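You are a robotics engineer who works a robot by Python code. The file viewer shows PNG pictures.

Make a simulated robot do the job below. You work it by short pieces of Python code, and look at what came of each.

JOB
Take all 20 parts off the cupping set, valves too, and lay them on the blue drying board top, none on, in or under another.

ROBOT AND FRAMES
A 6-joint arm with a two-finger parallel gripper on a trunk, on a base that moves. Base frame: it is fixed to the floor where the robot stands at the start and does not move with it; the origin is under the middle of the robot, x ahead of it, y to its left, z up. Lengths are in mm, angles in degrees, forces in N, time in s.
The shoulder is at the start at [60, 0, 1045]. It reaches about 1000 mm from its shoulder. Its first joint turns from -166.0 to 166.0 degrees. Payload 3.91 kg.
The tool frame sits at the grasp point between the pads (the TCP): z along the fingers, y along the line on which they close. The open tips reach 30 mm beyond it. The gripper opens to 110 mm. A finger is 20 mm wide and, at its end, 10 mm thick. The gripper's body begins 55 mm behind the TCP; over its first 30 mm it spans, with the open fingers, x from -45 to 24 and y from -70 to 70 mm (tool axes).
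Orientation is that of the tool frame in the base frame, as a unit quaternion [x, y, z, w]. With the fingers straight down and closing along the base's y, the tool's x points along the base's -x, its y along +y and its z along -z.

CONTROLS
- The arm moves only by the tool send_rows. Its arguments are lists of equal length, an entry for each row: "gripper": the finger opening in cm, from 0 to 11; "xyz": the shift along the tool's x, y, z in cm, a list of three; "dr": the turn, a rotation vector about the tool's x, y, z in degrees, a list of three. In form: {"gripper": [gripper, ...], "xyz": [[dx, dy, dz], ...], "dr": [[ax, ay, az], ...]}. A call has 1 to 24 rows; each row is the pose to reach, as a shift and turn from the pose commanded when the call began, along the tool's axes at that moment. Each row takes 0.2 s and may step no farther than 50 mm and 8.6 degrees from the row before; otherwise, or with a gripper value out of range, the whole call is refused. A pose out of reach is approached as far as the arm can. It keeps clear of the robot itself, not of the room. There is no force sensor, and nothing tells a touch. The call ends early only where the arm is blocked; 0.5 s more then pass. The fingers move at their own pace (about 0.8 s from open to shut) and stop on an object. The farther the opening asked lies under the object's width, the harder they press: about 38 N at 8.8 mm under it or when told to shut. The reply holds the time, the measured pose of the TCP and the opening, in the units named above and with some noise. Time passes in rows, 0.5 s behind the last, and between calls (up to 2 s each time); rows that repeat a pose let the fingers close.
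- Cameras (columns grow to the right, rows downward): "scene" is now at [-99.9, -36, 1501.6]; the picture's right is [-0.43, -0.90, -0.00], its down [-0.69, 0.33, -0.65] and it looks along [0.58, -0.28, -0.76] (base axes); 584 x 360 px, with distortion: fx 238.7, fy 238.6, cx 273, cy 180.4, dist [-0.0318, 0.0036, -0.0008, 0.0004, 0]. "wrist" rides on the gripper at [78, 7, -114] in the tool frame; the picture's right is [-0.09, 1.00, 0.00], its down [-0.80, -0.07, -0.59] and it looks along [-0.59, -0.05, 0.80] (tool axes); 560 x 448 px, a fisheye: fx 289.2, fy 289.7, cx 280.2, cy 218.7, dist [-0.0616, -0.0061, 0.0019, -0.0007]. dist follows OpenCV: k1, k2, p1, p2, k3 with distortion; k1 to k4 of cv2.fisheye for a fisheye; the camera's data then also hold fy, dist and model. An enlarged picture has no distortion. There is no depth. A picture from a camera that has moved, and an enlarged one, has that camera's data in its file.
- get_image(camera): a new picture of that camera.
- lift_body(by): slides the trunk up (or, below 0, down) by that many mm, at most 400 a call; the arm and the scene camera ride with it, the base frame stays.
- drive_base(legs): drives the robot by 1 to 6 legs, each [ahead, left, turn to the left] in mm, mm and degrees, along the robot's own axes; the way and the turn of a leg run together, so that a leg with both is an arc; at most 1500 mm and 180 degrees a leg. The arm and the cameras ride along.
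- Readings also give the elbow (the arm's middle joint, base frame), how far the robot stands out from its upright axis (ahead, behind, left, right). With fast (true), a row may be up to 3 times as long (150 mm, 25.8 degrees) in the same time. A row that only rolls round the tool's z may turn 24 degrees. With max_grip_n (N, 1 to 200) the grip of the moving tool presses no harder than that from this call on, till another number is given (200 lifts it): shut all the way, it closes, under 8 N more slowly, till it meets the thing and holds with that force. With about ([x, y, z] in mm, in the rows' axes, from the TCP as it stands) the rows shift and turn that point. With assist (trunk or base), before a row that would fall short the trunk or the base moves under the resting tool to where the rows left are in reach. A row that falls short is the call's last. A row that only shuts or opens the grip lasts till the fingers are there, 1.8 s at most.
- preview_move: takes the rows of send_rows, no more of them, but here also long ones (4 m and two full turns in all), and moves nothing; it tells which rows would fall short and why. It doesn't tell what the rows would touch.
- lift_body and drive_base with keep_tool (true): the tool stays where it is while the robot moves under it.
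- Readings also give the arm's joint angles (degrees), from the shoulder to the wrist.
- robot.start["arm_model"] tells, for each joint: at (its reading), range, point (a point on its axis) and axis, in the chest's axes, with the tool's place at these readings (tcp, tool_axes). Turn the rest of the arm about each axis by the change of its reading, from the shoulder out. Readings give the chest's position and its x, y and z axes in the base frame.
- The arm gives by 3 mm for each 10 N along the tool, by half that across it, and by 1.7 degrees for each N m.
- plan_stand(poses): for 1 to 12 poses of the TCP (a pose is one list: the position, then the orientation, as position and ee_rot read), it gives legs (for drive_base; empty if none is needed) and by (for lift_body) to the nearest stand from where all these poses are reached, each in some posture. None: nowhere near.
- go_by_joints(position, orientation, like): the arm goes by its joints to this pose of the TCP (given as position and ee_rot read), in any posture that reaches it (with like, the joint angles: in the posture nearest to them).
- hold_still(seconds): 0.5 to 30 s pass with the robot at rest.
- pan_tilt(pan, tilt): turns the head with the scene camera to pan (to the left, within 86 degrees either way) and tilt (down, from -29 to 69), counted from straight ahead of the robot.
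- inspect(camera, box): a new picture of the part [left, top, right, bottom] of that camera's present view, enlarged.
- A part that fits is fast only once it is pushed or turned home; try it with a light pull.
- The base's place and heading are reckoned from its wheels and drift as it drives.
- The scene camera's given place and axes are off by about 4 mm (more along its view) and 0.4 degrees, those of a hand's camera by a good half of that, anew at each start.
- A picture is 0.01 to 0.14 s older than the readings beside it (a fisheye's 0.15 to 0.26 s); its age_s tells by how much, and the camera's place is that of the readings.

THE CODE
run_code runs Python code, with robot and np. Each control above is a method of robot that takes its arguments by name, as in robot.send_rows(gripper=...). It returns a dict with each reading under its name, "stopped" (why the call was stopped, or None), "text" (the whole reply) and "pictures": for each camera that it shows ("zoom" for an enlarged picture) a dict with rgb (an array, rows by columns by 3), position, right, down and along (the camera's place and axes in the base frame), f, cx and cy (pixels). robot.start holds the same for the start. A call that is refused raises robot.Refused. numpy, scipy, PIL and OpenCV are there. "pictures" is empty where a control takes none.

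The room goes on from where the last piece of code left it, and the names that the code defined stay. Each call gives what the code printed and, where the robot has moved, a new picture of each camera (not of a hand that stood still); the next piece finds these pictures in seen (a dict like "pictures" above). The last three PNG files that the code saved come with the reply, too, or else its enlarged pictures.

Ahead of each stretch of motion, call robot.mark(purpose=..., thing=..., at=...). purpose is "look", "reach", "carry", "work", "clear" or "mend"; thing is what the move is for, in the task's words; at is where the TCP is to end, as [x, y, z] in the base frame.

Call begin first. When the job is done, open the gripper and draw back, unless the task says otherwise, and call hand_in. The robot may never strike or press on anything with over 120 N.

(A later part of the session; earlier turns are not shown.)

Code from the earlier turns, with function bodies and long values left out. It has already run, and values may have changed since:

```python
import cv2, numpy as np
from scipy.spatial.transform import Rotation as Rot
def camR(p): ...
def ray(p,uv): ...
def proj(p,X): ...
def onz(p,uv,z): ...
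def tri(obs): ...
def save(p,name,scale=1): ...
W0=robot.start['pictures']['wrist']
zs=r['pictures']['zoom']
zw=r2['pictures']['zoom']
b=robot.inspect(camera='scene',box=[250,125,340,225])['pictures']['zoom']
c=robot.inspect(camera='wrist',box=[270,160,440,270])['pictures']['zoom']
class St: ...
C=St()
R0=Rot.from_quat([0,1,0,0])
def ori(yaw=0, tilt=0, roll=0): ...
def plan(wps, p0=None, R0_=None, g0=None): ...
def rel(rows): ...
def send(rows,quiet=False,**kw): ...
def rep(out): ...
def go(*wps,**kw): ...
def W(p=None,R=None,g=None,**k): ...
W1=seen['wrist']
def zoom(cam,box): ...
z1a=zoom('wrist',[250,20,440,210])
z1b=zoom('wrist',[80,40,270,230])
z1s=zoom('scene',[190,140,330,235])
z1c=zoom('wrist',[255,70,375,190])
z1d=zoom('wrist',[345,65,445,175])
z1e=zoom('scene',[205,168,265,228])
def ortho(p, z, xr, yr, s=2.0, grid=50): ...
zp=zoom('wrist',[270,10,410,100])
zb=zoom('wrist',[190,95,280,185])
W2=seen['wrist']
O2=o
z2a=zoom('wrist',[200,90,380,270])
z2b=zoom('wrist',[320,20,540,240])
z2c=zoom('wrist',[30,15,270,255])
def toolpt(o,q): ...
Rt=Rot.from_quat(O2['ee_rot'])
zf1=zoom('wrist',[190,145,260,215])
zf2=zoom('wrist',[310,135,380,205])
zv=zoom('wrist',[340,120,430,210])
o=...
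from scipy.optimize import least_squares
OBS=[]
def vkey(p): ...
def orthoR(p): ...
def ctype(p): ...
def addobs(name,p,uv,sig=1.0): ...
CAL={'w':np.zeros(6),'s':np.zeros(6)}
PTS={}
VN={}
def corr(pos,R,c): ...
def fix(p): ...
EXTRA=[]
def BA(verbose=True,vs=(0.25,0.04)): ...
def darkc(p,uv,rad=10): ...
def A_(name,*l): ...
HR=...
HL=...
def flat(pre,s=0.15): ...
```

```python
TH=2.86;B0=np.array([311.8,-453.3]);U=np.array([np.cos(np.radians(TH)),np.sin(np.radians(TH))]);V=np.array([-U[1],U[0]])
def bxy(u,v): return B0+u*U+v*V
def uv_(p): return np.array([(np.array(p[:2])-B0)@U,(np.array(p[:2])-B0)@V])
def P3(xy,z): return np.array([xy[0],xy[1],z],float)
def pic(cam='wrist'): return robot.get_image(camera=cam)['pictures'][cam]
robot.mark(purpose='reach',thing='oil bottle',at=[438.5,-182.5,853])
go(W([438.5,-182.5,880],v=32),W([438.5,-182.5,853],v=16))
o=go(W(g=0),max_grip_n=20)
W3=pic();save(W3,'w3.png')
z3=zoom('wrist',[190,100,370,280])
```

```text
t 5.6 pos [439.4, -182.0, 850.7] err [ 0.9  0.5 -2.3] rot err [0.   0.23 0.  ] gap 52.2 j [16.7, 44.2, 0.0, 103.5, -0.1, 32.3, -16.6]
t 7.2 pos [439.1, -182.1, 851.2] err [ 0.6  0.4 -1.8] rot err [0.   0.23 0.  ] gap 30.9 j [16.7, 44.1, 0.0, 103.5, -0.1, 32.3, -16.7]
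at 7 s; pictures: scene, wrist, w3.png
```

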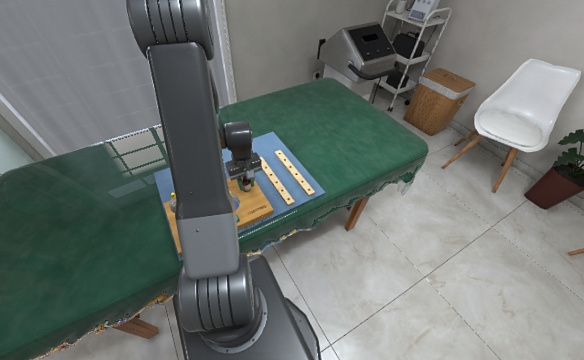

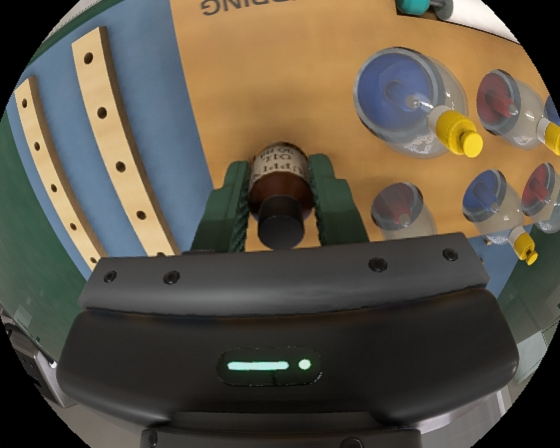

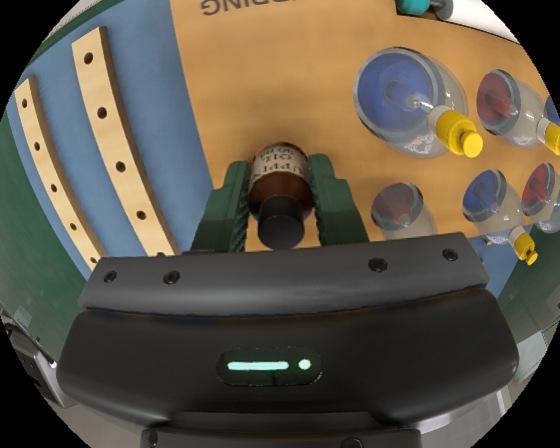

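```python
print(W3['position'],C.p)
z3a=zoom('wrist',[400,80,500,180])
z3b=zoom('wrist',[55,20,195,160])
z3c=zoom('wrist',[450,160,560,270])
```

```text
[ 361.4 -174.3  964.9] [ 438.5 -182.5  853. ]
at 7 s; pictures: 038_zoom.png, 039_zoom.png, 040_zoom.png
```

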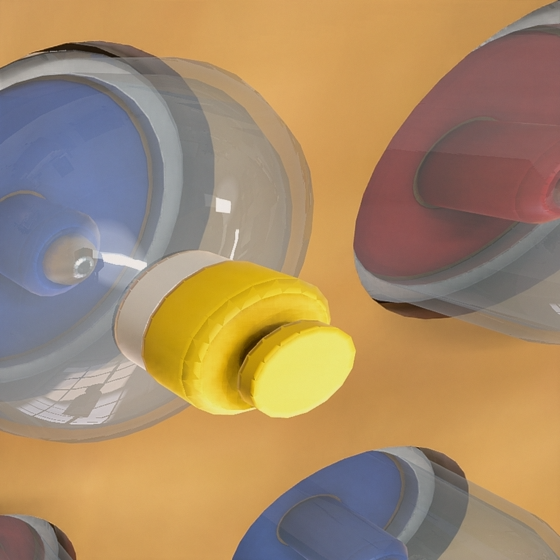

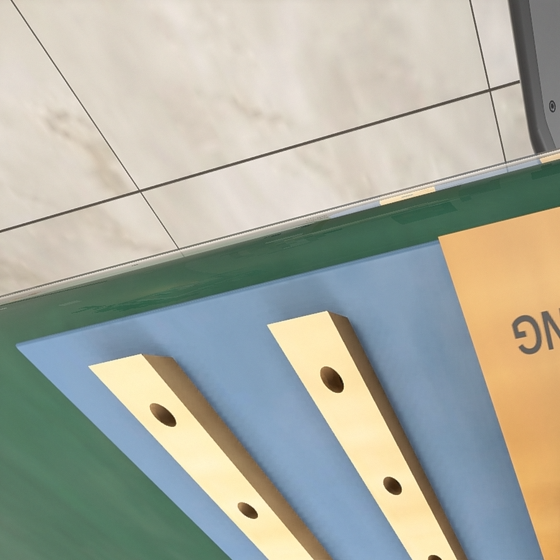

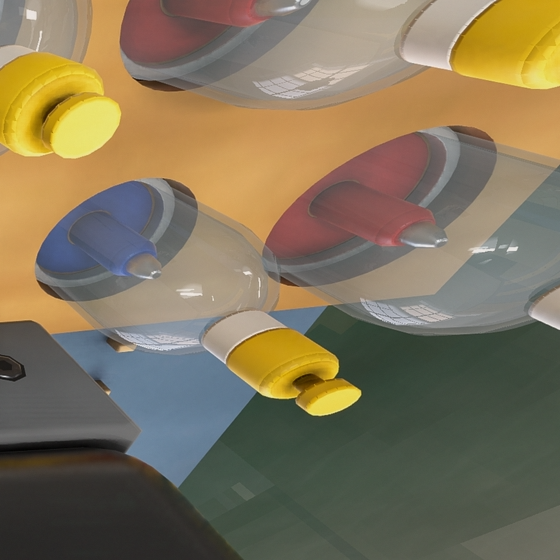

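```python
A_('vNR',(z3a,(304,372),2));A_('vFM',(z3c,(331,399),1.5));A_('vNM',(z3c,(86,127),1.5))
A_('mNR',(z3a,(84,262),1.5));A_('mFM',(z3c,(158,271),1.5),(z1c,(400,392)));A_('mFL',(z3c,(443,240),1.5),(z1d,(254,437),2))
A_('boardNR',(z3b,(16,346)));A_('trayNR',(z3b,(439,237)))
for n,uv in (('hR0',(163,415)),('hR1',(248,511)),('hL0',(332,379)),('hL1',(392,486))): addobs(n,z3b,darkc(z3b,uv,20),0.8)
for n,uv in (('hL2',(120,167)),('hL3',(141,215))): addobs(n,W3,darkc(W3,uv,8),0.4)
PTS['mNR']=np.array([396,-108,828.])
BA()
tb=bxy(282,262);print(tb)
robot.mark(purpose='carry',thing='oil bottle',at=[tb[0],tb[1],836])
o=go(W([438.5,-182.5,872],v=19),W([450,-182.5,890]),W(P3(tb-[22,0],890)),W(P3(tb,862),v=25))
W4=pic();S4=pic('scene')
u=proj(S4,P3(tb,830));z4s=zoom('scene',[u[0]-40,u[1]-30,u[0]+40,u[1]+30])
z4=zoom('wrist',[190,100,370,280])
```

```text
wrist [-0.49 -0.41  0.6   0.2  -0.14  0.33] +- [1.86 1.84 1.92 0.09 0.08 0.1 ]
scene [-1.32 -0.83 -4.21 -0.24 -0.06 -0.01] rms 6.455660448360661
 outlier boardNR w [  42.9 -439.2 1221.3] [-0.1  -5.75] [-0.09 -5.34]
 outlier vNM w [ 311.1 -103.4 1202.6] [-0.23 -7.42] [-0.09 -2.98]
 outlier vNM w [ 362.7 -173.8 1050.8] [81.83  3.78] [77.84  3.59]
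 outlier vNM w [ 361.4 -174.3  964.9] [-2.36 36.36] [-1.54 23.64]
boardNR [ 311.34 -451.77  779.28] +- [2.04 2.1  2.07]
cap [ 437.65 -181.63  870.52] +- [2.08 1.93 2.62]
hL0 [ 338.33 -305.92  791.09] +- [1.96 1.96 2.  ]
hL1 [ 383.54 -303.57  791.07] +- [1.97 1.97 2.  ]
hL2 [ 428.56 -301.19  791.08] +- [1.98 1.98 2.  ]
hL3 [ 473.57 -298.77  791.08] +- [2.01 1.99 2.  ]
hL4 [ 519.   -296.6   791.08] +- [2.31 2.19 2.  ]
hL5 [ 563.93 -294.32  791.08] +- [2.14 2.09 2.  ]
hR0 [ 342.96 -396.21  791.11] +- [1.99 2.01 2.  ]
hR1 [ 388.16 -393.85  791.07] +- [2.   2.02 2.  ]
hR2 [ 433.19 -391.53  791.08] +- [2.03 2.06 2.  ]
hR3 [ 478.32 -389.17  791.08] +- [2.07 2.08 2.  ]
hR4 [ 523.34 -386.98  791.08] +- [2.11 2.11 2.  ]
hR5 [ 568.24 -384.8   791.08] +- [2.24 2.19 2.  ]
mFL [464.97  63.3  827.71] +- [2.06 2.32 2.22]
mFM [468.28 -21.4  829.24] +- [2.02 2.01 2.2 ]
mFR [ 473.64 -103.59  827.75] +- [2.09 1.96 2.52]
mNR [ 394.43 -107.03  828.11] +- [ 63.18 130.98 262.41]
trayFR [ 520.04 -220.6   809.5 ] +- [2.09 1.97 2.09]
trayNL [293.13  98.83 809.49] +- [1.97 2.11 2.08]
trayNR [ 309.65 -231.2   809.51] +- [1.94 1.94 2.08]
vFL [464.31  60.11 882.01] +- [2.07 2.14 2.37]
vFM [468.94 -21.68 881.82] +- [1.96 1.97 2.  ]
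vFR [ 472.99 -103.69  881.42] +- [2.02 1.93 2.18]
vNL [386.49  55.84 882.01] +- [1.96 2.06 2.25]
vNM [433.35  13.83 725.5 ] +- [2.83 2.23 4.  ]
vNR [ 394.84 -107.89  882.88] +- [1.91 1.92 1.99]
[ 580.38 -177.56]
t 9.1 pos [580.2, -178.5, 861.7] err [-0.18 -0.94 -0.3 ] rot err [0.   0.11 0.  ] gap 30.9 j [12.0, 52.5, 0.0, 79.7, 0.0, 47.8, -12.0]
at 9 s; pictures: scene, wrist, 044_zoom.png, 045_zoom.png
```

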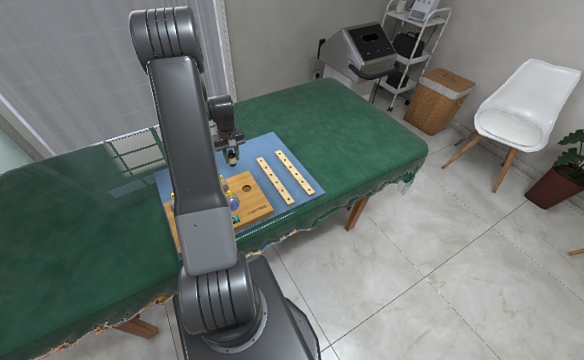

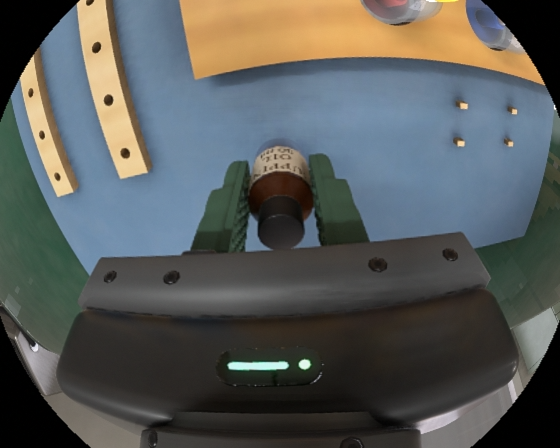

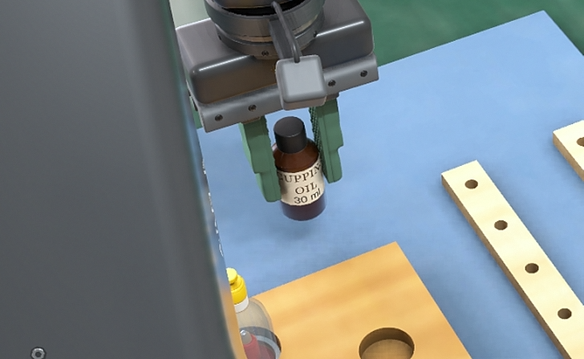

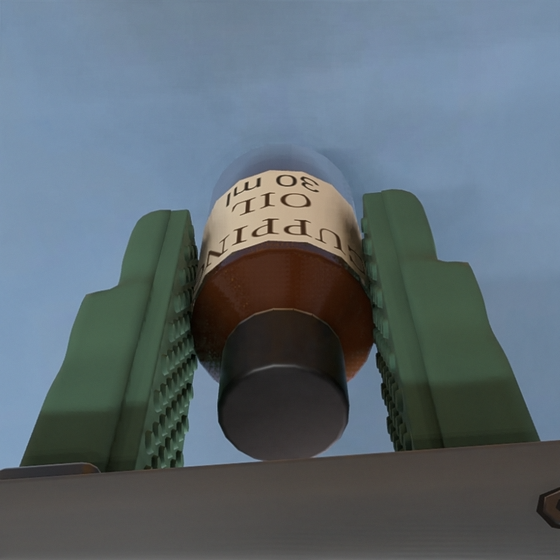

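```python
OBS[:]=[o for o in OBS if not(o[4]=='vNM' and o[0]==vkey(z3c))];del PTS['vNM']
for n,uv in (('hL3',(96,48)),('hL4',(108,100)),('hL5',(125,153)),('hR5',(58,177)),('hR4',(42,135))): addobs(n,W4,darkc(W4,uv,8),0.4)
for n,uv in (('hL5',(471,184)),('hL4',(501,225)),('hL3',(532,268)),('hL2',(564,314))): addobs(n,z4s,darkc(z4s,uv,11),1)
A_('trayFR',(z4s,(396,242),1.5))
A_('boardFR',(z4s,(544,11),1.5))
PTS['boardFR']=np.array([730,-430,779.])
z4p=zoom('wrist',[440,80,540,180]);z4t=zoom('wrist',[160,40,240,120])
u=proj(S4,[438,-182,805]);z4k=zoom('scene',[u[0]-25,u[1]-45,u[0]+25,u[1]+15])
BA(['v','h','tray','board'])
def nomTCP(p):
    # TCP from the wrist camera pose
    Rc=orthoR(p);Rt=Rc@RCM.T;return p['position']-Rt@np.array([78,7,-114.]),Rot.from_matrix(Rt)
RCM=Rot.from_quat(o['ee_rot']).inv().as_matrix()@orthoR(W4);print(np.round(RCM,4).tolist())
print(nomTCP(W4)[0],o['position'])
def onplane(p,uv,pt,n):
    d=ray(p,uv);o_=p['position'];return o_+d*((np.array(pt)-o_)@n)/(d@n)
t=nomTCP(W4)[0]
print('bottom edge wrist',onplane(fix(z4),(283,147),t-[16,0,0],np.array([1,0,0])))
print('cap near edge',onplane(fix(z4),(284,365),t-[10,0,0],np.array([1,0,0])),'cap far',onplane(fix(z4),(284,460),t+[10,0,0],np.array([1,0,0])))
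print('bottom edge scene',onplane(fix(z4s),(305,220),t-[16,0,0],np.array([1,0,0])),'cap top',onplane(fix(z4s),(289,127),t,np.array([1,0,0])))
```

```text
wrist [-0.49 -0.65  0.5   0.24 -0.15  0.35] +- [1.86 1.86 1.91 0.08 0.08 0.1 ]
scene [-1.67 -1.48 -3.36 -0.31 -0.02 -0.01] rms 0.5755649004008807
 outlier boardNR w [  42.9 -439.2 1221.3] [-0.07 -5.72] [-0.07 -5.3 ]
boardFR [ 728.4  -431.29  777.88] +- [211.69 102.15 186.46]
boardNR [ 310.58 -451.48  779.67] +- [2.02 2.08 2.07]
hL0 [ 337.64 -305.77  791.57] +- [1.94 1.94 1.98]
hL1 [ 382.74 -303.44  791.55] +- [1.94 1.95 1.98]
hL2 [ 427.66 -301.07  791.57] +- [1.94 1.95 1.98]
hL3 [ 472.46 -298.67  791.58] +- [1.95 1.95 1.98]
hL4 [ 517.22 -296.53  791.59] +- [1.98 1.98 1.98]
hL5 [ 562.09 -294.2   791.59] +- [1.98 1.98 1.98]
hR0 [ 342.19 -395.92  791.58] +- [1.97 1.99 1.98]
hR1 [ 387.3  -393.56  791.54] +- [1.97 1.99 1.98]
hR2 [ 432.2  -391.21  791.57] +- [2.   2.03 1.98]
hR3 [ 477.21 -388.84  791.57] +- [2.02 2.04 1.98]
hR4 [ 522.   -386.61  791.57] +- [2.01 2.05 1.98]
hR5 [ 566.68 -384.44  791.57] +- [2.04 2.09 1.98]
trayFR [ 519.05 -220.67  809.75] +- [2.04 1.95 2.06]
trayNL [292.61  98.49 809.76] +- [1.95 2.1  2.06]
trayNR [ 309.08 -231.24  809.76] +- [1.92 1.94 2.06]
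vFL [463.5   59.53 882.27] +- [2.05 2.09 2.35]
vFM [468.36 -22.03 881.74] +- [1.94 1.94 1.99]
vFR [ 472.16 -103.96  881.68] +- [2.   1.91 2.16]
vNL [385.85  55.32 882.32] +- [1.94 2.03 2.23]
vNM [390.38 -25.37 881.54] +- [1.93 1.96 2.32]
vNR [ 394.29 -108.12  882.89] +- [1.9  1.9  1.98]
[[-0.0879, -0.8003, -0.5931], [0.9961, -0.0699, -0.0533], [0.0012, -0.5955, 0.8033]]
[ 580.17 -177.2   859.54] [580.2, -178.5, 861.7]
bottom edge wrist [ 564.17 -176.    805.32]
cap near edge [ 570.17 -176.6   877.32] cap far [ 590.17 -178.44  875.82]
bottom edge scene [ 564.17 -173.5   808.09] cap top [ 580.17 -177.78  877.81]
at 9 s; pictures: 047_zoom.png, 048_zoom.png, 049_zoom.png
```

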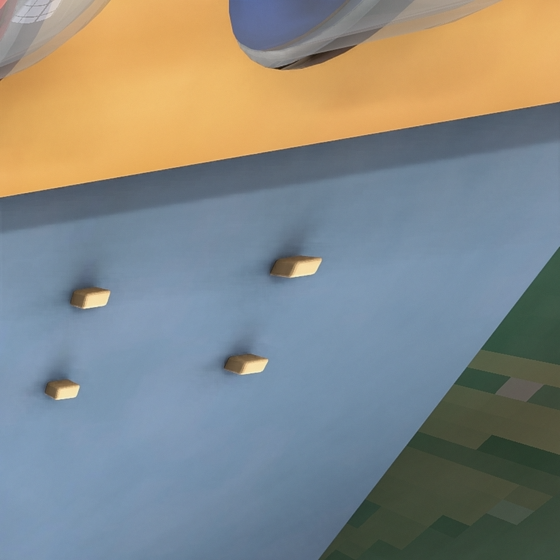

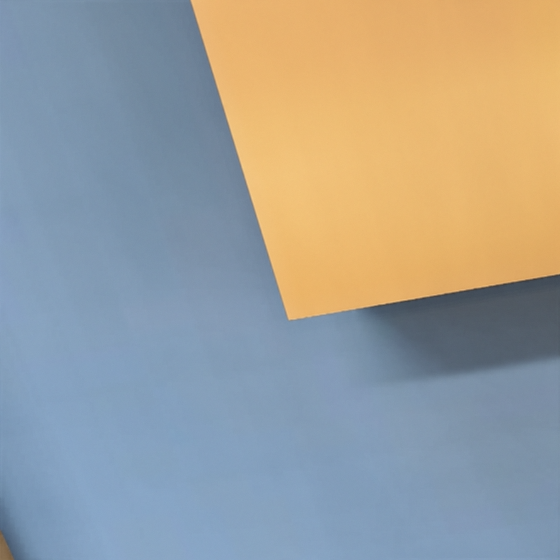

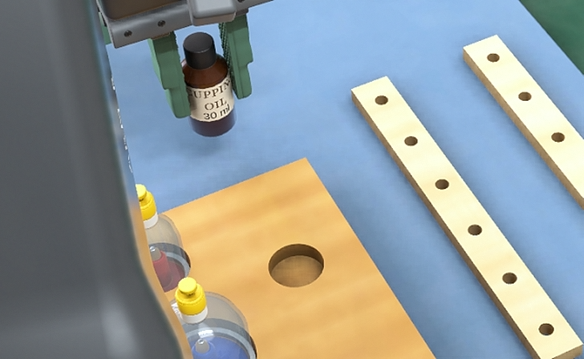

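```python
print(seen['wrist']['position'],W4['position'])
A_('trayFR',(z4t,(288,319),2))
for n,a_,b_ in (('slotNR',(25,319),(115,252)),('slotFR',(35,399),(113,309)),('slotNL',(443,244),(396,193)),('slotFL',(433,332),(366,261))):
    print(n,onz(fix(zp),a_,809.7),onz(fix(z2b),b_,809.7),uv_(onz(fix(zp),a_,809.7)))
print('rod/barrel',tri([(fix(zp),(106,349)),(fix(z2b),(165,271))]))
print('rod/knob',tri([(fix(zp),(74,353)),(fix(z1e),(284,307))]))
for uv in ((105,308),(108,383),(388,258),(383,336),(31,360),(441,290)): print(uv,uv_(onz(fix(zp),uv,813)))
# barrel silhouettes in the u-z plane
def uz(p,uv):
    p=fix(p);d=ray(p,uv);o_=p['position'];a=np.array([uv_(o_)[0],o_[2]]);dd=np.array([d[:2]@U,d[2]]);return a,dd/np.linalg.norm(dd)
L=[(zp,(250,283),-1),(zp,(250,359),1),(z2b,(260,222),-1),(z2b,(260,279),1),(z1e,(250,302),1),(z1e,(262,344),-1)]
def f(x): 
    r_=[]
    for p,uv,s_ in L:
        a,d=uz(p,uv);n=np.array([-d[1],d[0]]);r_.append((a-x[:2])@n-s_*x[2])
    return r_
s=least_squares(f,[40,812,14]);print(s.x,s.fun)
for n,a_,b_ in (('pegNR',(299,265),(194,507)),('pegNL',(94,297),(271,497)),('pegFR',(248,364),(195,539)),('pegFL',(65,389),(269,529))):
    X,e=tri([(fix(z4p),a_),(fix(z1a),b_)]);print(n,X,e,uv_(X))
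for a_ in ((299,265),(94,297),(248,364),(65,389)): print(uv_(onz(fix(z4p),a_,785.6)))
for a_ in ((194,507),(271,497),(195,539),(269,529)): print(uv_(onz(fix(z1a),a_,785.6)))
```

```text
[ 502.4 -170.2  973.7] [ 502.4 -170.2  973.7]
slotNR [ 317.43 -109.39  809.7 ] [ 315.87 -112.55  809.7 ] [ 22.78 343.21]
slotFR [ 345.58 -108.01  809.7 ] [ 344.27 -110.88  809.7 ] [ 50.96 343.18]
slotNL [309.08  54.14 809.7 ] [307.29  53.19 809.7 ] [ 22.6  506.94]
slotFL [337.49  55.88 809.7 ] [335.82  55.13 809.7 ] [ 51.07 507.26]
rod/barrel (array([329.43, -77.99, 812.1 ]), array([1.3, 1.3]))
rod/knob (array([330.42, -91.64, 812.26]), array([1.18, 1.18]))
(105, 308) [ 23.78 375.38]
(108, 383) [ 49.37 374.24]
(388, 258) [ 23.87 485.22]
(383, 336) [ 49.24 486.07]
(31, 360) [ 36.76 343.6 ]
(441, 290) [ 37.12 507.03]
[ 35.72 810.6   12.71] [ 1.06  1.11 -1.51 -0.09 -1.09  0.38]
pegNR [522.55 -38.59 843.79] [7.06 7.06] [231.18 403.68]
pegNL [579.88  51.51 691.57] [18.34 18.34] [292.94 490.81]
pegFR [545.29 -39.38 847.93] [4.22 4.22] [253.85 401.76]
pegFL [636.1   65.71 668.3 ] [14.26 14.26] [349.8  502.19]
[253.03 471.1 ]
[253.36 407.  ]
[285.24 471.07]
[285.24 406.82]
[256.99 409.63]
[256.68 474.74]
[289.84 409.66]
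[288.72 474.74]
at 9 s; pictures: none, as the robot has not moved
```

```python
for n,a_,b_ in (('pegNL',(299,265),(271,497)),('pegNR',(94,297),(194,507)),('pegFL',(248,364),(269,529)),('pegFR',(65,389),(195,539))):
    A_(n,(z4p,a_,2),(z1a,b_,1))
zf3=zoom('wrist',[215,145,275,205]);zf4=zoom('wrist',[290,140,350,200])
def crop(p,uv,h=30,s=8):
    u,v=int(uv[0]),int(uv[1]);im=cv2.copyMakeBorder(p['rgb'],h,h,h,h,cv2.BORDER_CONSTANT)[v:v+2*h,u:u+2*h]
    im=cv2.resize(im,None,fx=s,fy=s,interpolation=cv2.INTER_CUBIC)
    cv2.drawMarker(im,(int((uv[0]-u+h+.5)*s),int((uv[1]-v+h+.5)*s)),(255,0,0),0,10,1);return im
save(np.vstack([np.hstack([crop(z1b,(391,433),20),crop(c,(336,90),20),crop(z1a,(287,441),20)]),np.hstack([crop(zf1,(316,163),20),crop(zf2,(148,178),20),crop(z4,(188,210),20)])]),'c.png')
save(zf3,'f3.png');save(zf4,'f4.png')
```

```text
at 9 s; pictures: c.png, f3.png, f4.png
```

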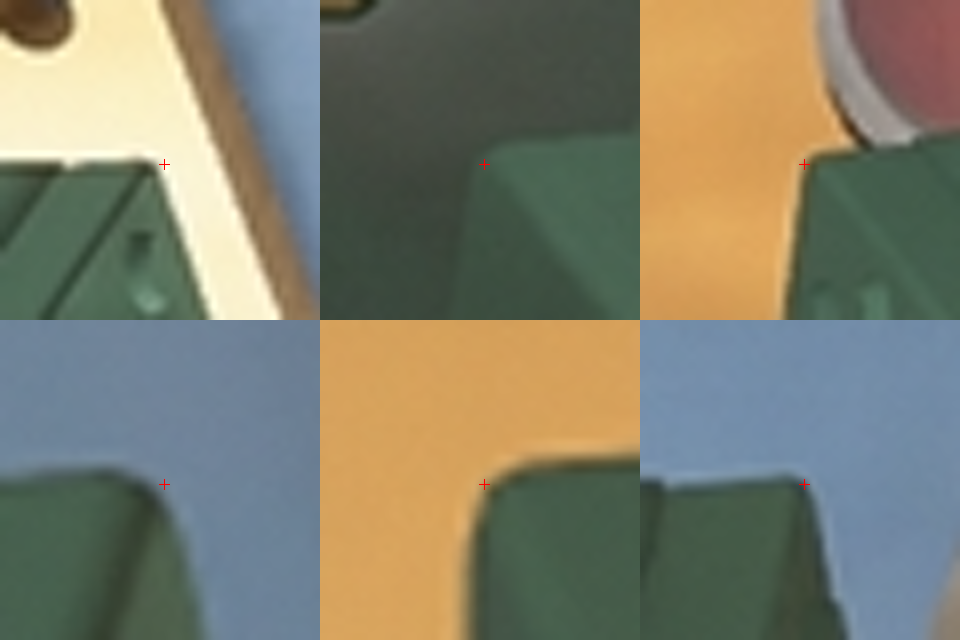

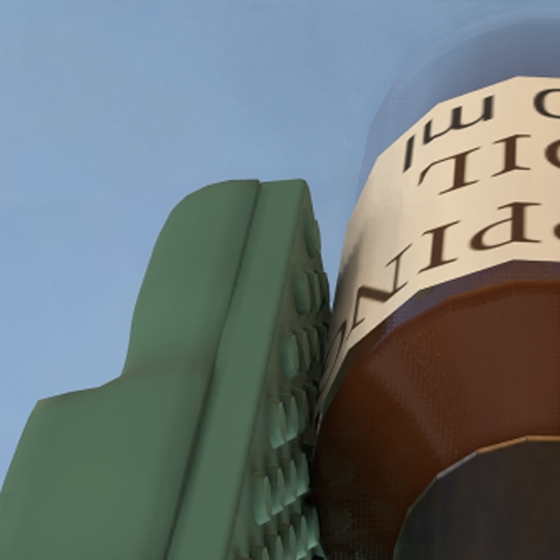

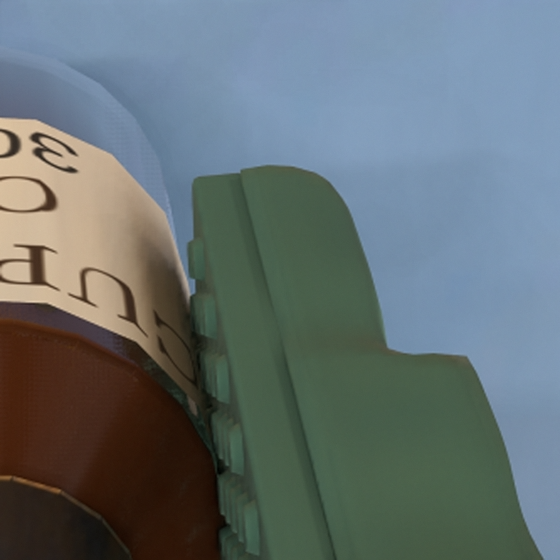

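```python
def dcam(p,uv):
    d=np.linalg.solve(camR(p),ray(p,uv));return d/np.linalg.norm(d)
FO=[(dcam(z1b,(389.5,432.5)),-1,110),(dcam(c,(336,88)),1,110),(dcam(z1a,(287.3,440)),1,110),(dcam(zf1,(315,161)),-1,52.2),(dcam(zf2,(147.5,176)),1,52.2),(dcam(zf3,(304,179)),-1,30.9),(dcam(zf4,(193,178)),1,30.9)]
def ff(x):
    m=x[:3];y=Rot.from_rotvec([0,0,x[3]]).apply(Rot.from_rotvec([x[4],0,0]).apply([0,1,0.]));r_=[]
    for d,s_,g in FO:
        q=RCM.T@(m+s_*y*(g/2+x[5]));r_+=list(np.cross(q,d))
    return r_
s=least_squares(ff,[-68,-7,144,0,0,1]);print(s.x[:3],np.degrees(s.x[3:5]),s.x[5],np.abs(s.fun).max())
print('camera in tool if corner is (10,0,30):',np.array([10,0,30])-s.x[:3])
print('rot cal in tool axes',RCM@CAL['w'][3:], 'trans',RCM@CAL['w'][:3])
BA(['peg'],vs=(0.4,0.06))
for n in ('pegNL','pegNR','pegFL','pegFR'): print(n,uv_(PTS[n]))
```

```text
[-62.88  -6.73 139.34] [-0.3   0.33] 0.9678509272963284 0.06561411634029923
camera in tool if corner is (10,0,30): [  72.88    6.73 -109.34]
rot cal in tool axes [-0.11  0.23  0.37] trans [ 0.27 -0.46  0.79]
wrist [-0.38 -0.46  0.48  0.22 -0.17  0.32] +- [1.85 1.84 1.9  0.1  0.09 0.11]
scene [-1.2  -1.11 -3.28 -0.27 -0.05 -0.04] rms 0.5289795272571569
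 outlier boardNR w [  42.9 -439.2 1221.3] [-0.03 -5.73] [-0.03 -5.31]
pegFL [574.61  33.2  784.98] +- [2.2  2.36 2.61]
pegFR [577.64 -32.15 786.45] +- [2.3  2.28 2.89]
pegNL [542.26  31.33 785.32] +- [2.11 2.3  2.51]
pegNR [545.54 -33.71 786.36] +- [2.14 2.21 2.7 ]
pegNL [254.35 472.52]
pegNR [254.39 407.4 ]
pegFL [286.75 472.79]
pegFR [286.52 407.37]
at 9 s; pictures: none, as the robot has not moved
```

```python
for p,uv,s_,g in ((zf1,(366,386),-1,52.2),(z1b,(409,487),-1,110),(c,(324,178),1,110),(z1a,(281,500),1,110)):
    d=RCM@dcam(p,uv);print(d/d[2]*139.34)
for d,s_,g in FO:
    d=RCM@d;print(g,d/d[2]*139.34)
save(np.vstack([np.hstack([crop(z1b,(409,487),40,4),crop(c,(324,178),40,4)]),np.hstack([crop(z1a,(281,500),40,4),crop(zf1,(366,386),40,4)])]),'c.png')
S4f=fix(z4k)
zg2=zoom('scene',[205,130,255,175])
t,Rt_=nomTCP(W4);im=zg2['rgb'].copy();Wf=fix(W4)
for q in [(-62.88,-6.73-16.4,139.34),(-62.88,-6.73+16.4,139.34)]:
    X=Wf['position']+camR(Wf)@RCM.T@np.array(q);u=proj(fix(zg2),X);print(X,u);cv2.drawMarker(im,tuple(int(round(k)) for k in u),(255,0,0),0,8,1)
save(im,'g.png',2)
```

```text
[-82.14 -33.62 139.34]
[-82.83 -62.52 139.34]
[-80.63  49.31 139.34]
[-80.67  49.65 139.34]
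110 [-63.3  -62.84 139.34]
110 [-62.47  49.18 139.34]
110 [-62.43  49.05 139.34]
52.2 [-63.07 -33.81 139.34]
52.2 [-62.61  20.36 139.34]
30.9 [-63.05 -23.18 139.34]
30.9 [-62.81   9.64 139.34]
[ 564.22 -193.91  833.32] [349.11 245.86]
[ 564.43 -161.11  833.36] [286.04 266.11]
at 9 s; pictures: c.png, g.png
```

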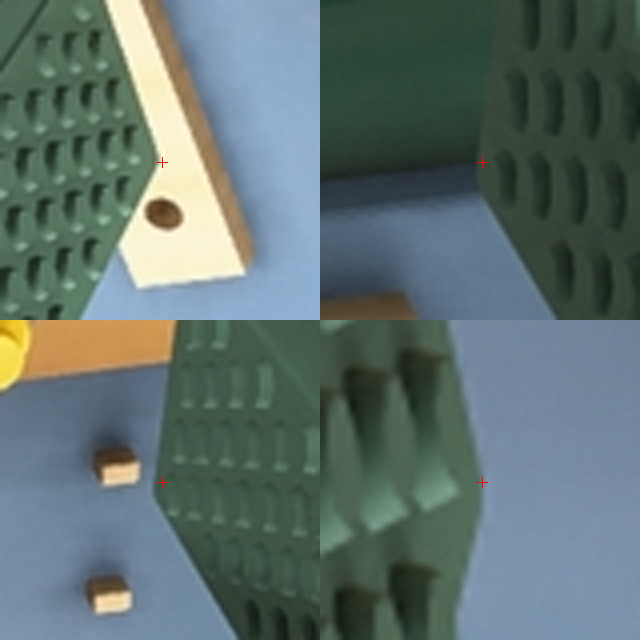

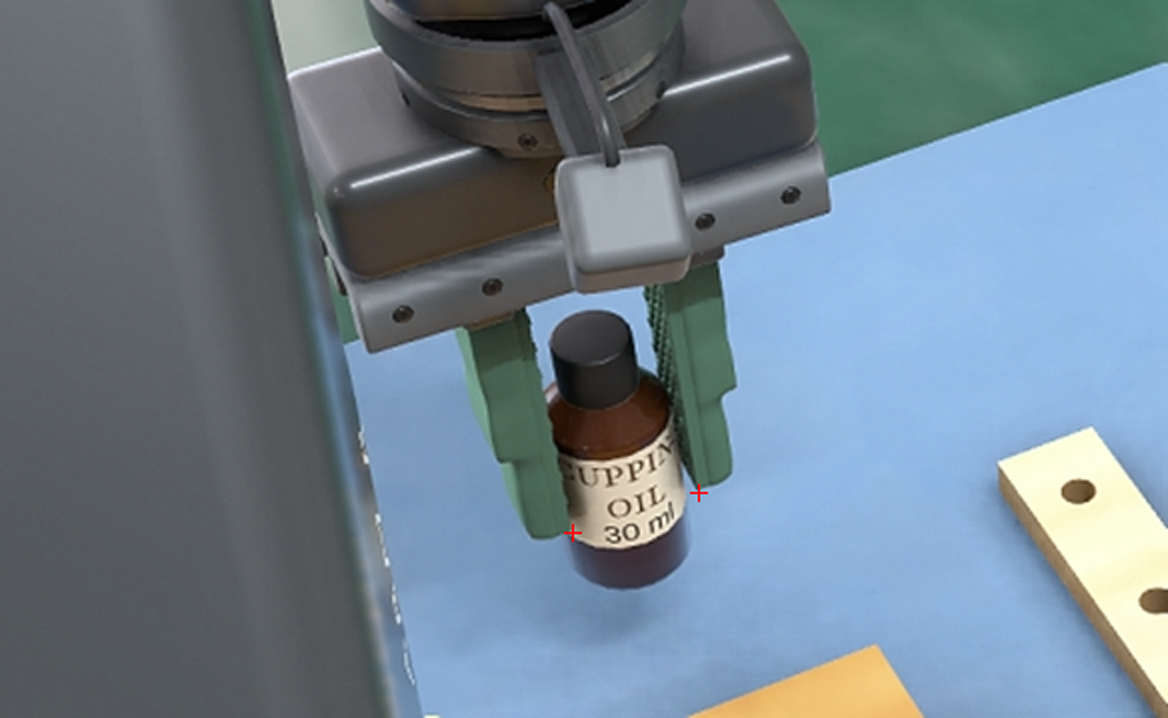

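```python
MG=np.array([77.6,7.3,-112.6]);QT=RCM.T@np.array([-72.7,-6.73,139.34])
def fingercon(P,c):
    tip=MG+RCM@(c[0][:3]+Rot.from_rotvec(np.radians(c[0][3:])).apply(QT))
    return (tip-[0,0,30])/[0.4,0.3,0.5]
EXTRA[:]=[flat('h'),flat('tray'),fingercon]
OBS[:]=[o for o in OBS if not(o[4]=='boardNR' and o[0]==vkey(c))]
BA(['v','h','tray','board','peg'],vs=(0.4,0.06))
def setframe():
    global TH,B0,U,V
    L=np.array([PTS['hL%d'%i] for i in range(6)]);R_=np.array([PTS['hR%d'%i] for i in range(6)])
    d=(L[5]-L[0]+R_[5]-R_[0]+L[4]-L[1]+R_[4]-R_[1]);TH=np.degrees(np.arctan2(d[1],d[0]))
    U=np.array([np.cos(np.radians(TH)),np.sin(np.radians(TH))]);V=np.array([-U[1],U[0]])
    B0=np.r_[L,R_].mean(0)[:2]-147.5*U-100*V
    print('TH',TH,'B0',B0,'ztray',PTS['trayNR'][2],'zstrip',L[:,2].mean())
setframe()
def tipvis(p):
    q=fix(p);return q['position']+camR(q)@QT
print('tip',tipvis(W4),C.p)
ZT=PTS['trayNR'][2]
for n,a_ in (('slotNR',(25,319)),('slotFR',(35,399)),('slotNL',(443,244)),('slotFL',(433,332))): print(n,uv_(onz(fix(zp),a_,ZT)))
for n in ('pegNL','pegNR','pegFL','pegFR'): print(n,uv_(PTS[n]))
robot.mark(purpose='carry',thing='oil bottle',at=[tb[0],tb[1],834.5])
o=go(W(P3(tb,843),v=20),W(P3(tb,834.5),v=4.5))
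W5=pic();print('tip',tipvis(W5));z5=zoom('wrist',[190,100,370,280]);z5s=zoom('scene',[205,135,255,180])
```

```text
wrist [ 0.16  2.45  5.48  0.2  -0.17  0.3 ] +- [0.37 0.5  0.47 0.1  0.08 0.11]
scene [-2.45 -2.6   1.43 -0.22 -0.12 -0.05] rms 0.36759534552296136
boardFR [ 730.79 -429.15  779.45] +- [212.19 101.75 186.08]
boardNR [ 316.62 -450.61  778.62] +- [0.8  1.24 1.17]
hL0 [ 343.27 -305.9   789.49] +- [0.6  0.56 0.75]
hL1 [ 388.36 -303.54  789.48] +- [0.61 0.57 0.76]
hL2 [ 433.29 -301.14  789.5 ] +- [0.63 0.56 0.76]
hL3 [ 478.21 -298.7   789.49] +- [0.65 0.56 0.75]
hL4 [ 523.19 -296.4   789.51] +- [0.71 0.65 0.76]
hL5 [ 568.09 -294.07  789.5 ] +- [0.75 0.65 0.76]
hR0 [ 347.9  -396.06  789.52] +- [0.69 0.67 0.75]
hR1 [ 393.01 -393.68  789.48] +- [0.7  0.67 0.76]
hR2 [ 437.96 -391.28  789.5 ] +- [0.76 0.75 0.76]
hR3 [ 482.98 -388.87  789.49] +- [0.81 0.77 0.76]
hR4 [ 527.92 -386.62  789.49] +- [0.8  0.79 0.76]
hR5 [ 572.75 -384.44  789.49] +- [0.88 0.87 0.76]
pegFL [579.98  33.35 782.62] +- [1.21 1.43 1.87]
pegFR [583.04 -32.01 784.1 ] +- [1.36 1.29 2.25]
pegNL [547.62  31.46 782.96] +- [1.02 1.34 1.74]
pegNR [550.93 -33.59 784.01] +- [1.07 1.17 2.  ]
trayFR [ 524.46 -220.65  807.69] +- [0.63 0.5  0.82]
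trayNL [297.87  97.89 807.68] +- [0.79 1.03 0.83]
trayNR [ 314.68 -231.38  807.68] +- [0.6  0.56 0.83]
vFL [468.71  59.53 879.71] +- [1.01 1.07 1.52]
vFM [473.6  -22.18 879.55] +- [0.74 0.65 0.88]
vFR [ 477.46 -104.    879.51] +- [0.83 0.53 1.2 ]
vNL [391.05  55.22 879.73] +- [0.75 0.95 1.32]
vNM [395.65 -25.53 879.15] +- [0.69 0.73 1.48]
vNR [ 399.66 -108.28  880.8 ] +- [0.56 0.51 0.86]
TH 2.9952280351997205 B0 [ 316.   -452.63] ztray 807.681440619345 zstrip 789.4941044544133
tip [ 579.53 -177.5   831.01] [ 580.38 -177.56  862.  ]
slotNR [ 25.06 342.25]
slotFR [ 53.23 342.17]
slotNL [ 25.16 505.87]
slotFL [ 53.61 506.14]
pegNL [256.59 471.32]
pegNR [256.5  406.19]
pegFL [289.   471.52]
pegFR [288.65 406.09]
t 10.0 pos [579.3, -177.3, 833.6] err [-1.08  0.26 -0.9 ] rot err [0.   0.23 0.  ] gap 30.9 j [11.9, 55.3, 0.0, 79.8, 0.0, 44.9, -11.9]
tip [ 580.3  -175.48  805.24]
at 10 s; pictures: scene, wrist, 055_zoom.png, 056_zoom.png
```

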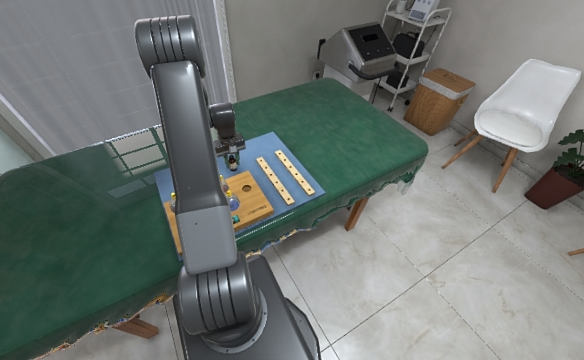

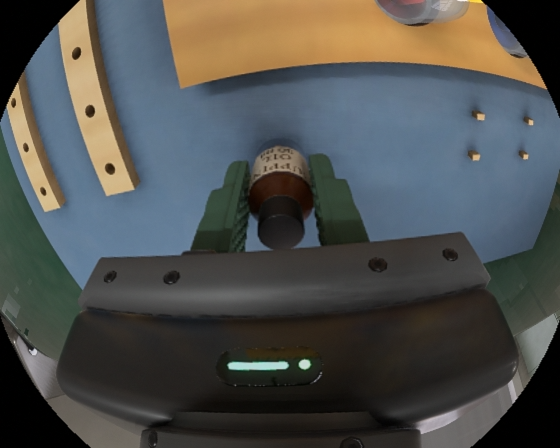

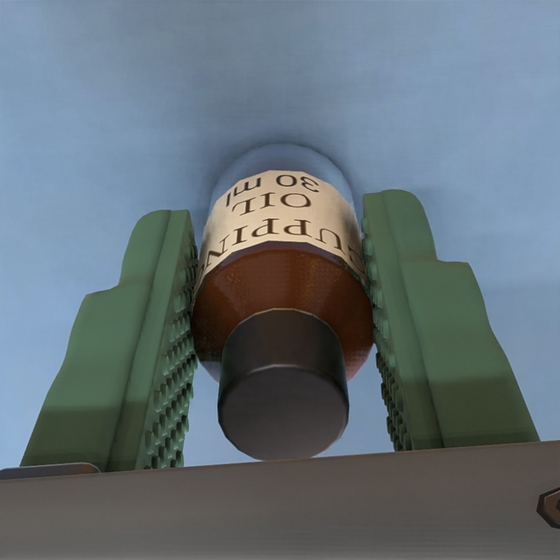

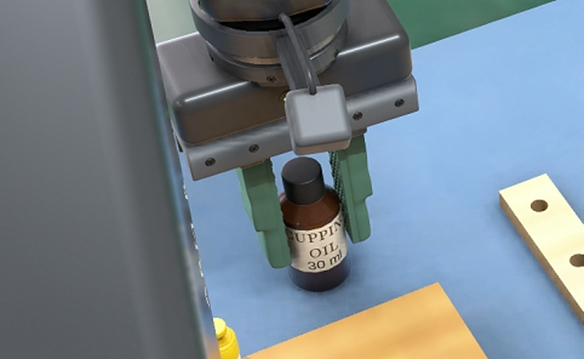

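```python
def zoomat(X,half=35,cam='wrist',p=None):
    p=p or pic(cam);u=proj(fix(p),X);h,w=p['rgb'].shape[:2]
    l=int(np.clip(u[0]-half,0,w-2*half));t=int(np.clip(u[1]-half,0,h-2*half))
    return zoom(cam,[l,t,l+2*half,t+2*half])
def holeobs(p,names,rad=8,sig=0.4,tol=4):
    for n in names:
        u=proj(fix(p),PTS[n]);q=darkc(p,u,rad)
        print(n,u,q-u)
        if np.linalg.norm(q-u)<tol: addobs(n,p,q,sig)
holeobs(W5,['hL3','hL4','hL5','hR4','hR5'])
z5t=zoom('wrist',[140,45,220,125]);z5p=zoom('wrist',[455,90,555,190])
print(proj(fix(z5t),PTS['trayFR']),[proj(fix(z5p),PTS[n]) for n in ('pegNL','pegNR','pegFL','pegFR')])
```

```text
hL3 [74.22 52.74] [1.9  0.17]
hL4 [ 87.66 110.72] [ 2.02 -0.04]
hL5 [107.56 168.63] [ 2.03 -0.26]
hR4 [ 24.05 147.27] [ 1.34 -0.08]
hR5 [ 41.23 191.14] [ 1.43 -0.23]
[314.28 344.31] [array([360.31, 438.75]), array([226.86, 458.96]), array([322.1 , 500.76]), array([205.25, 516.78])]
at 10 s; pictures: 058_zoom.png, 059_zoom.png
```

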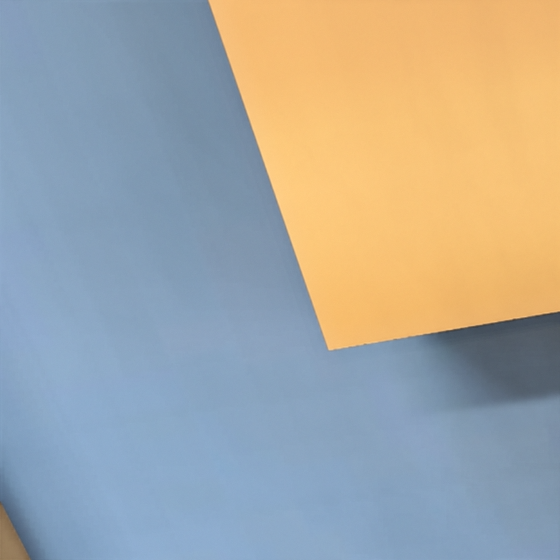

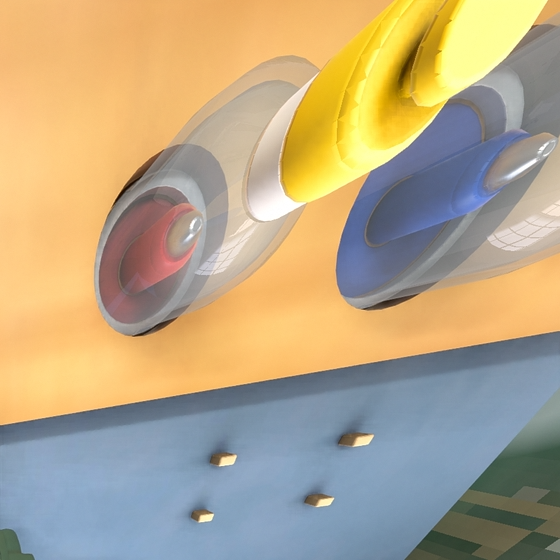

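```python
A_('trayFR',(z5t,(329,350),2))
for n,uv in (('pegNL',(358,439)),('pegNR',(225,458)),('pegFL',(321,499)),('pegFR',(204,515))): addobs(n,z5p,uv,1)
A_('mFR',(z5p,(193,226),1.5));A_('mFM',(z5p,(547,146),2))
def fix(p,vn=True):
    q=dict(p);c_=CAL[ctype(p)]+(VN.get(vkey(p),0) if vn else 0)
    pos,R=corr(np.array(p['position'],float),orthoR(p),c_)
    q['position']=pos;q['right'],q['down'],q['along']=R.T;return q
BA(['v','h','tray','m'],vs=(0.8,0.1));setframe()
def toolvis(p):
    q=fix(p);Rc=camR(q)@Rot.from_rotvec(np.radians(CAL['w'][3:])).as_matrix().T
    return Rot.from_matrix(Rc@RCM.T)
LOG=[(W0,[120.4,-444.6,1108.8],R0),(W1,[390,-110,1090],R0),(W2,[439,-182,940],R0),(W3,[438.5,-182.5,853],R0),(W4,P3(tb,862),R0),(W5,P3(tb,834.5),R0)]
def errs():
    for p,cp,cR in LOG: print(np.array(cp),'tip err',tipvis(p)-(np.array(cp)+cR.apply([0,0,30])),'rot',np.degrees((toolvis(p)*cR.inv()).as_rotvec()),'vn',VN.get(vkey(p)))
errs()
```

```text
wrist [ 0.1   2.28  5.45  0.13 -0.12  0.2 ] +- [0.39 0.52 0.47 0.11 0.1  0.13]
scene [-1.82 -1.67  1.25 -0.16 -0.16 -0.15] rms 0.3374817823487676
hL0 [ 343.68 -306.03  789.06] +- [0.7  0.66 0.92]
hL1 [ 388.77 -303.61  789.05] +- [0.7  0.66 0.92]
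hL2 [ 433.72 -301.15  789.07] +- [0.73 0.65 0.93]
hL3 [ 478.72 -298.64  789.04] +- [0.74 0.65 0.92]
hL4 [ 523.81 -296.2   789.07] +- [0.79 0.7  0.92]
hL5 [ 568.81 -293.8   789.06] +- [0.86 0.72 0.93]
hR0 [ 348.48 -396.26  789.08] +- [0.8  0.79 0.92]
hR1 [ 393.62 -393.82  789.05] +- [0.81 0.78 0.92]
hR2 [ 438.62 -391.36  789.06] +- [0.87 0.84 0.93]
hR3 [ 483.69 -388.87  789.06] +- [0.92 0.87 0.93]
hR4 [ 528.71 -386.62  789.06] +- [0.9  0.89 0.93]
hR5 [ 573.63 -384.39  789.06] +- [0.98 0.96 0.93]
mFL [469.71  63.25 824.44] +- [1.11 1.47 1.44]
mFM [472.98 -21.44 825.83] +- [0.81 0.78 1.04]
mFR [ 477.9  -103.79  825.72] +- [0.72 0.61 1.02]
mNR [ 398.71 -108.9   828.21] +- [ 63.49 130.52 262.55]
trayFR [ 525.12 -220.46  806.71] +- [0.73 0.59 0.93]
trayNL [297.28  97.97 806.71] +- [0.93 1.23 0.94]
trayNR [ 314.85 -231.73  806.72] +- [0.68 0.67 0.94]
vFL [468.41  60.12 878.81] +- [1.13 1.19 1.59]
vFM [473.47 -21.83 878.87] +- [0.85 0.77 0.99]
vFR [ 477.39 -103.75  878.99] +- [0.9  0.62 1.25]
vNL [390.6   55.6  878.77] +- [0.88 1.09 1.39]
vNM [395.36 -25.36 878.37] +- [0.79 0.83 1.53]
vNR [ 399.59 -108.24  880.09] +- [0.65 0.61 0.96]
TH 3.076365726913594 B0 [ 316.77 -452.84] ztray 806.7239873938615 zstrip 789.057987269678
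[ 120.4 -444.6 1108.8] tip err [-0.35 -1.52  0.01] rot [ 0.15  0.12 -0.02] vn [ 0.04  0.14 -0.16 -0.01  0.02  0.04]
[ 390 -110 1090] tip err [-3.45 -2.03 -0.49] rot [-0.23  0.4   0.12] vn [-0.99 -0.77 -0.48  0.14 -0.06 -0.21]
[ 439 -182  940] tip err [ 0.66  1.66 -3.12] rot [0.05 0.2  0.02] vn [ 0.61 -0.7   0.88  0.04  0.03  0.01]
[ 438.5 -182.5  853. ] tip err [ 0.23  0.55 -1.16] rot [ 0.08  0.05 -0.05] vn [-0.48 -0.2   0.41 -0.07 -0.06  0.04]
[ 580.38 -177.56  862.  ] tip err [ 0.19  1.16 -0.77] rot [0.04 0.09 0.  ] vn [ 1.09  0.8   0.37 -0.02  0.03  0.02]
[ 580.38 -177.56  834.5 ] tip err [-0.27  1.85  2.07] rot [ 0.04  0.16 -0.04] vn [-0.27  0.61 -1.18 -0.01 -0.    0.08]
at 10 s; pictures: none, as the robot has not moved
```

```python
def circ(im,p,c_,r_,col=(255,0,0),s=1,axis=(0,0,1)):
    a=np.linspace(0,2*np.pi,60);ax=np.array(axis,float);e1=np.cross(ax,[0,1,0.]);e1/=np.linalg.norm(e1);e2=np.cross(ax,e1)
    u=proj(p,np.array(c_)+r_*(np.outer(np.cos(a),e1)+np.outer(np.sin(a),e2)))
    for k in u: cv2.circle(im,(int(round((k[0]+.5)*s-.5)),int(round((k[1]+.5)*s-.5))),1,col,-1)
def overlay(p,xy,prof,s=1.5):
    im=cv2.resize(p['rgb'],None,fx=s,fy=s,interpolation=cv2.INTER_CUBIC);q=fix(p)
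    cols=[(255,0,0),(0,0,255),(0,160,0),(255,0,255),(0,200,200),(0,0,0)]
    for i,(z,r_) in enumerate(prof): circ(im,q,P3(xy,z),r_,cols[i%6],s)
    return im
def side(p,uv,xy):
    # closest approach of a ray to a vertical axis: (radius, z)
    q=fix(p);d=ray(q,uv);o_=q['position'];t=(np.array(xy[:2])-o_[:2])@d[:2]/(d[:2]@d[:2]);X=o_+t*d;return np.round([np.linalg.norm(X[:2]-xy[:2]),X[2]],1)
v=PTS['vFM']
print([side(z3c,k,v) for k in [(297,403),(362,392),(262,389),(337,361),(226,361),(285,326),(203,341),(268,314)]])
prof=[(879,5.5),(871,8),(860,8),(853,7.5),(806.7,21),(797,19)]
save(overlay(z3c,PTS['vFM'],prof,2),'a.png');save(overlay(z3a,PTS['vNR'],prof[:4]+[(806.7,28.5),(797,26)],2),'b.png')
```

```text
[array([  5. , 876.5]), array([  4.5, 880.5]), array([  7.2, 870.2]), array([  7. , 872.6]), array([  7.2, 859.8]), array([  7.3, 859.7]), array([  6.7, 852. ]), array([  7.5, 854.9])]
at 10 s; pictures: a.png, b.png
```

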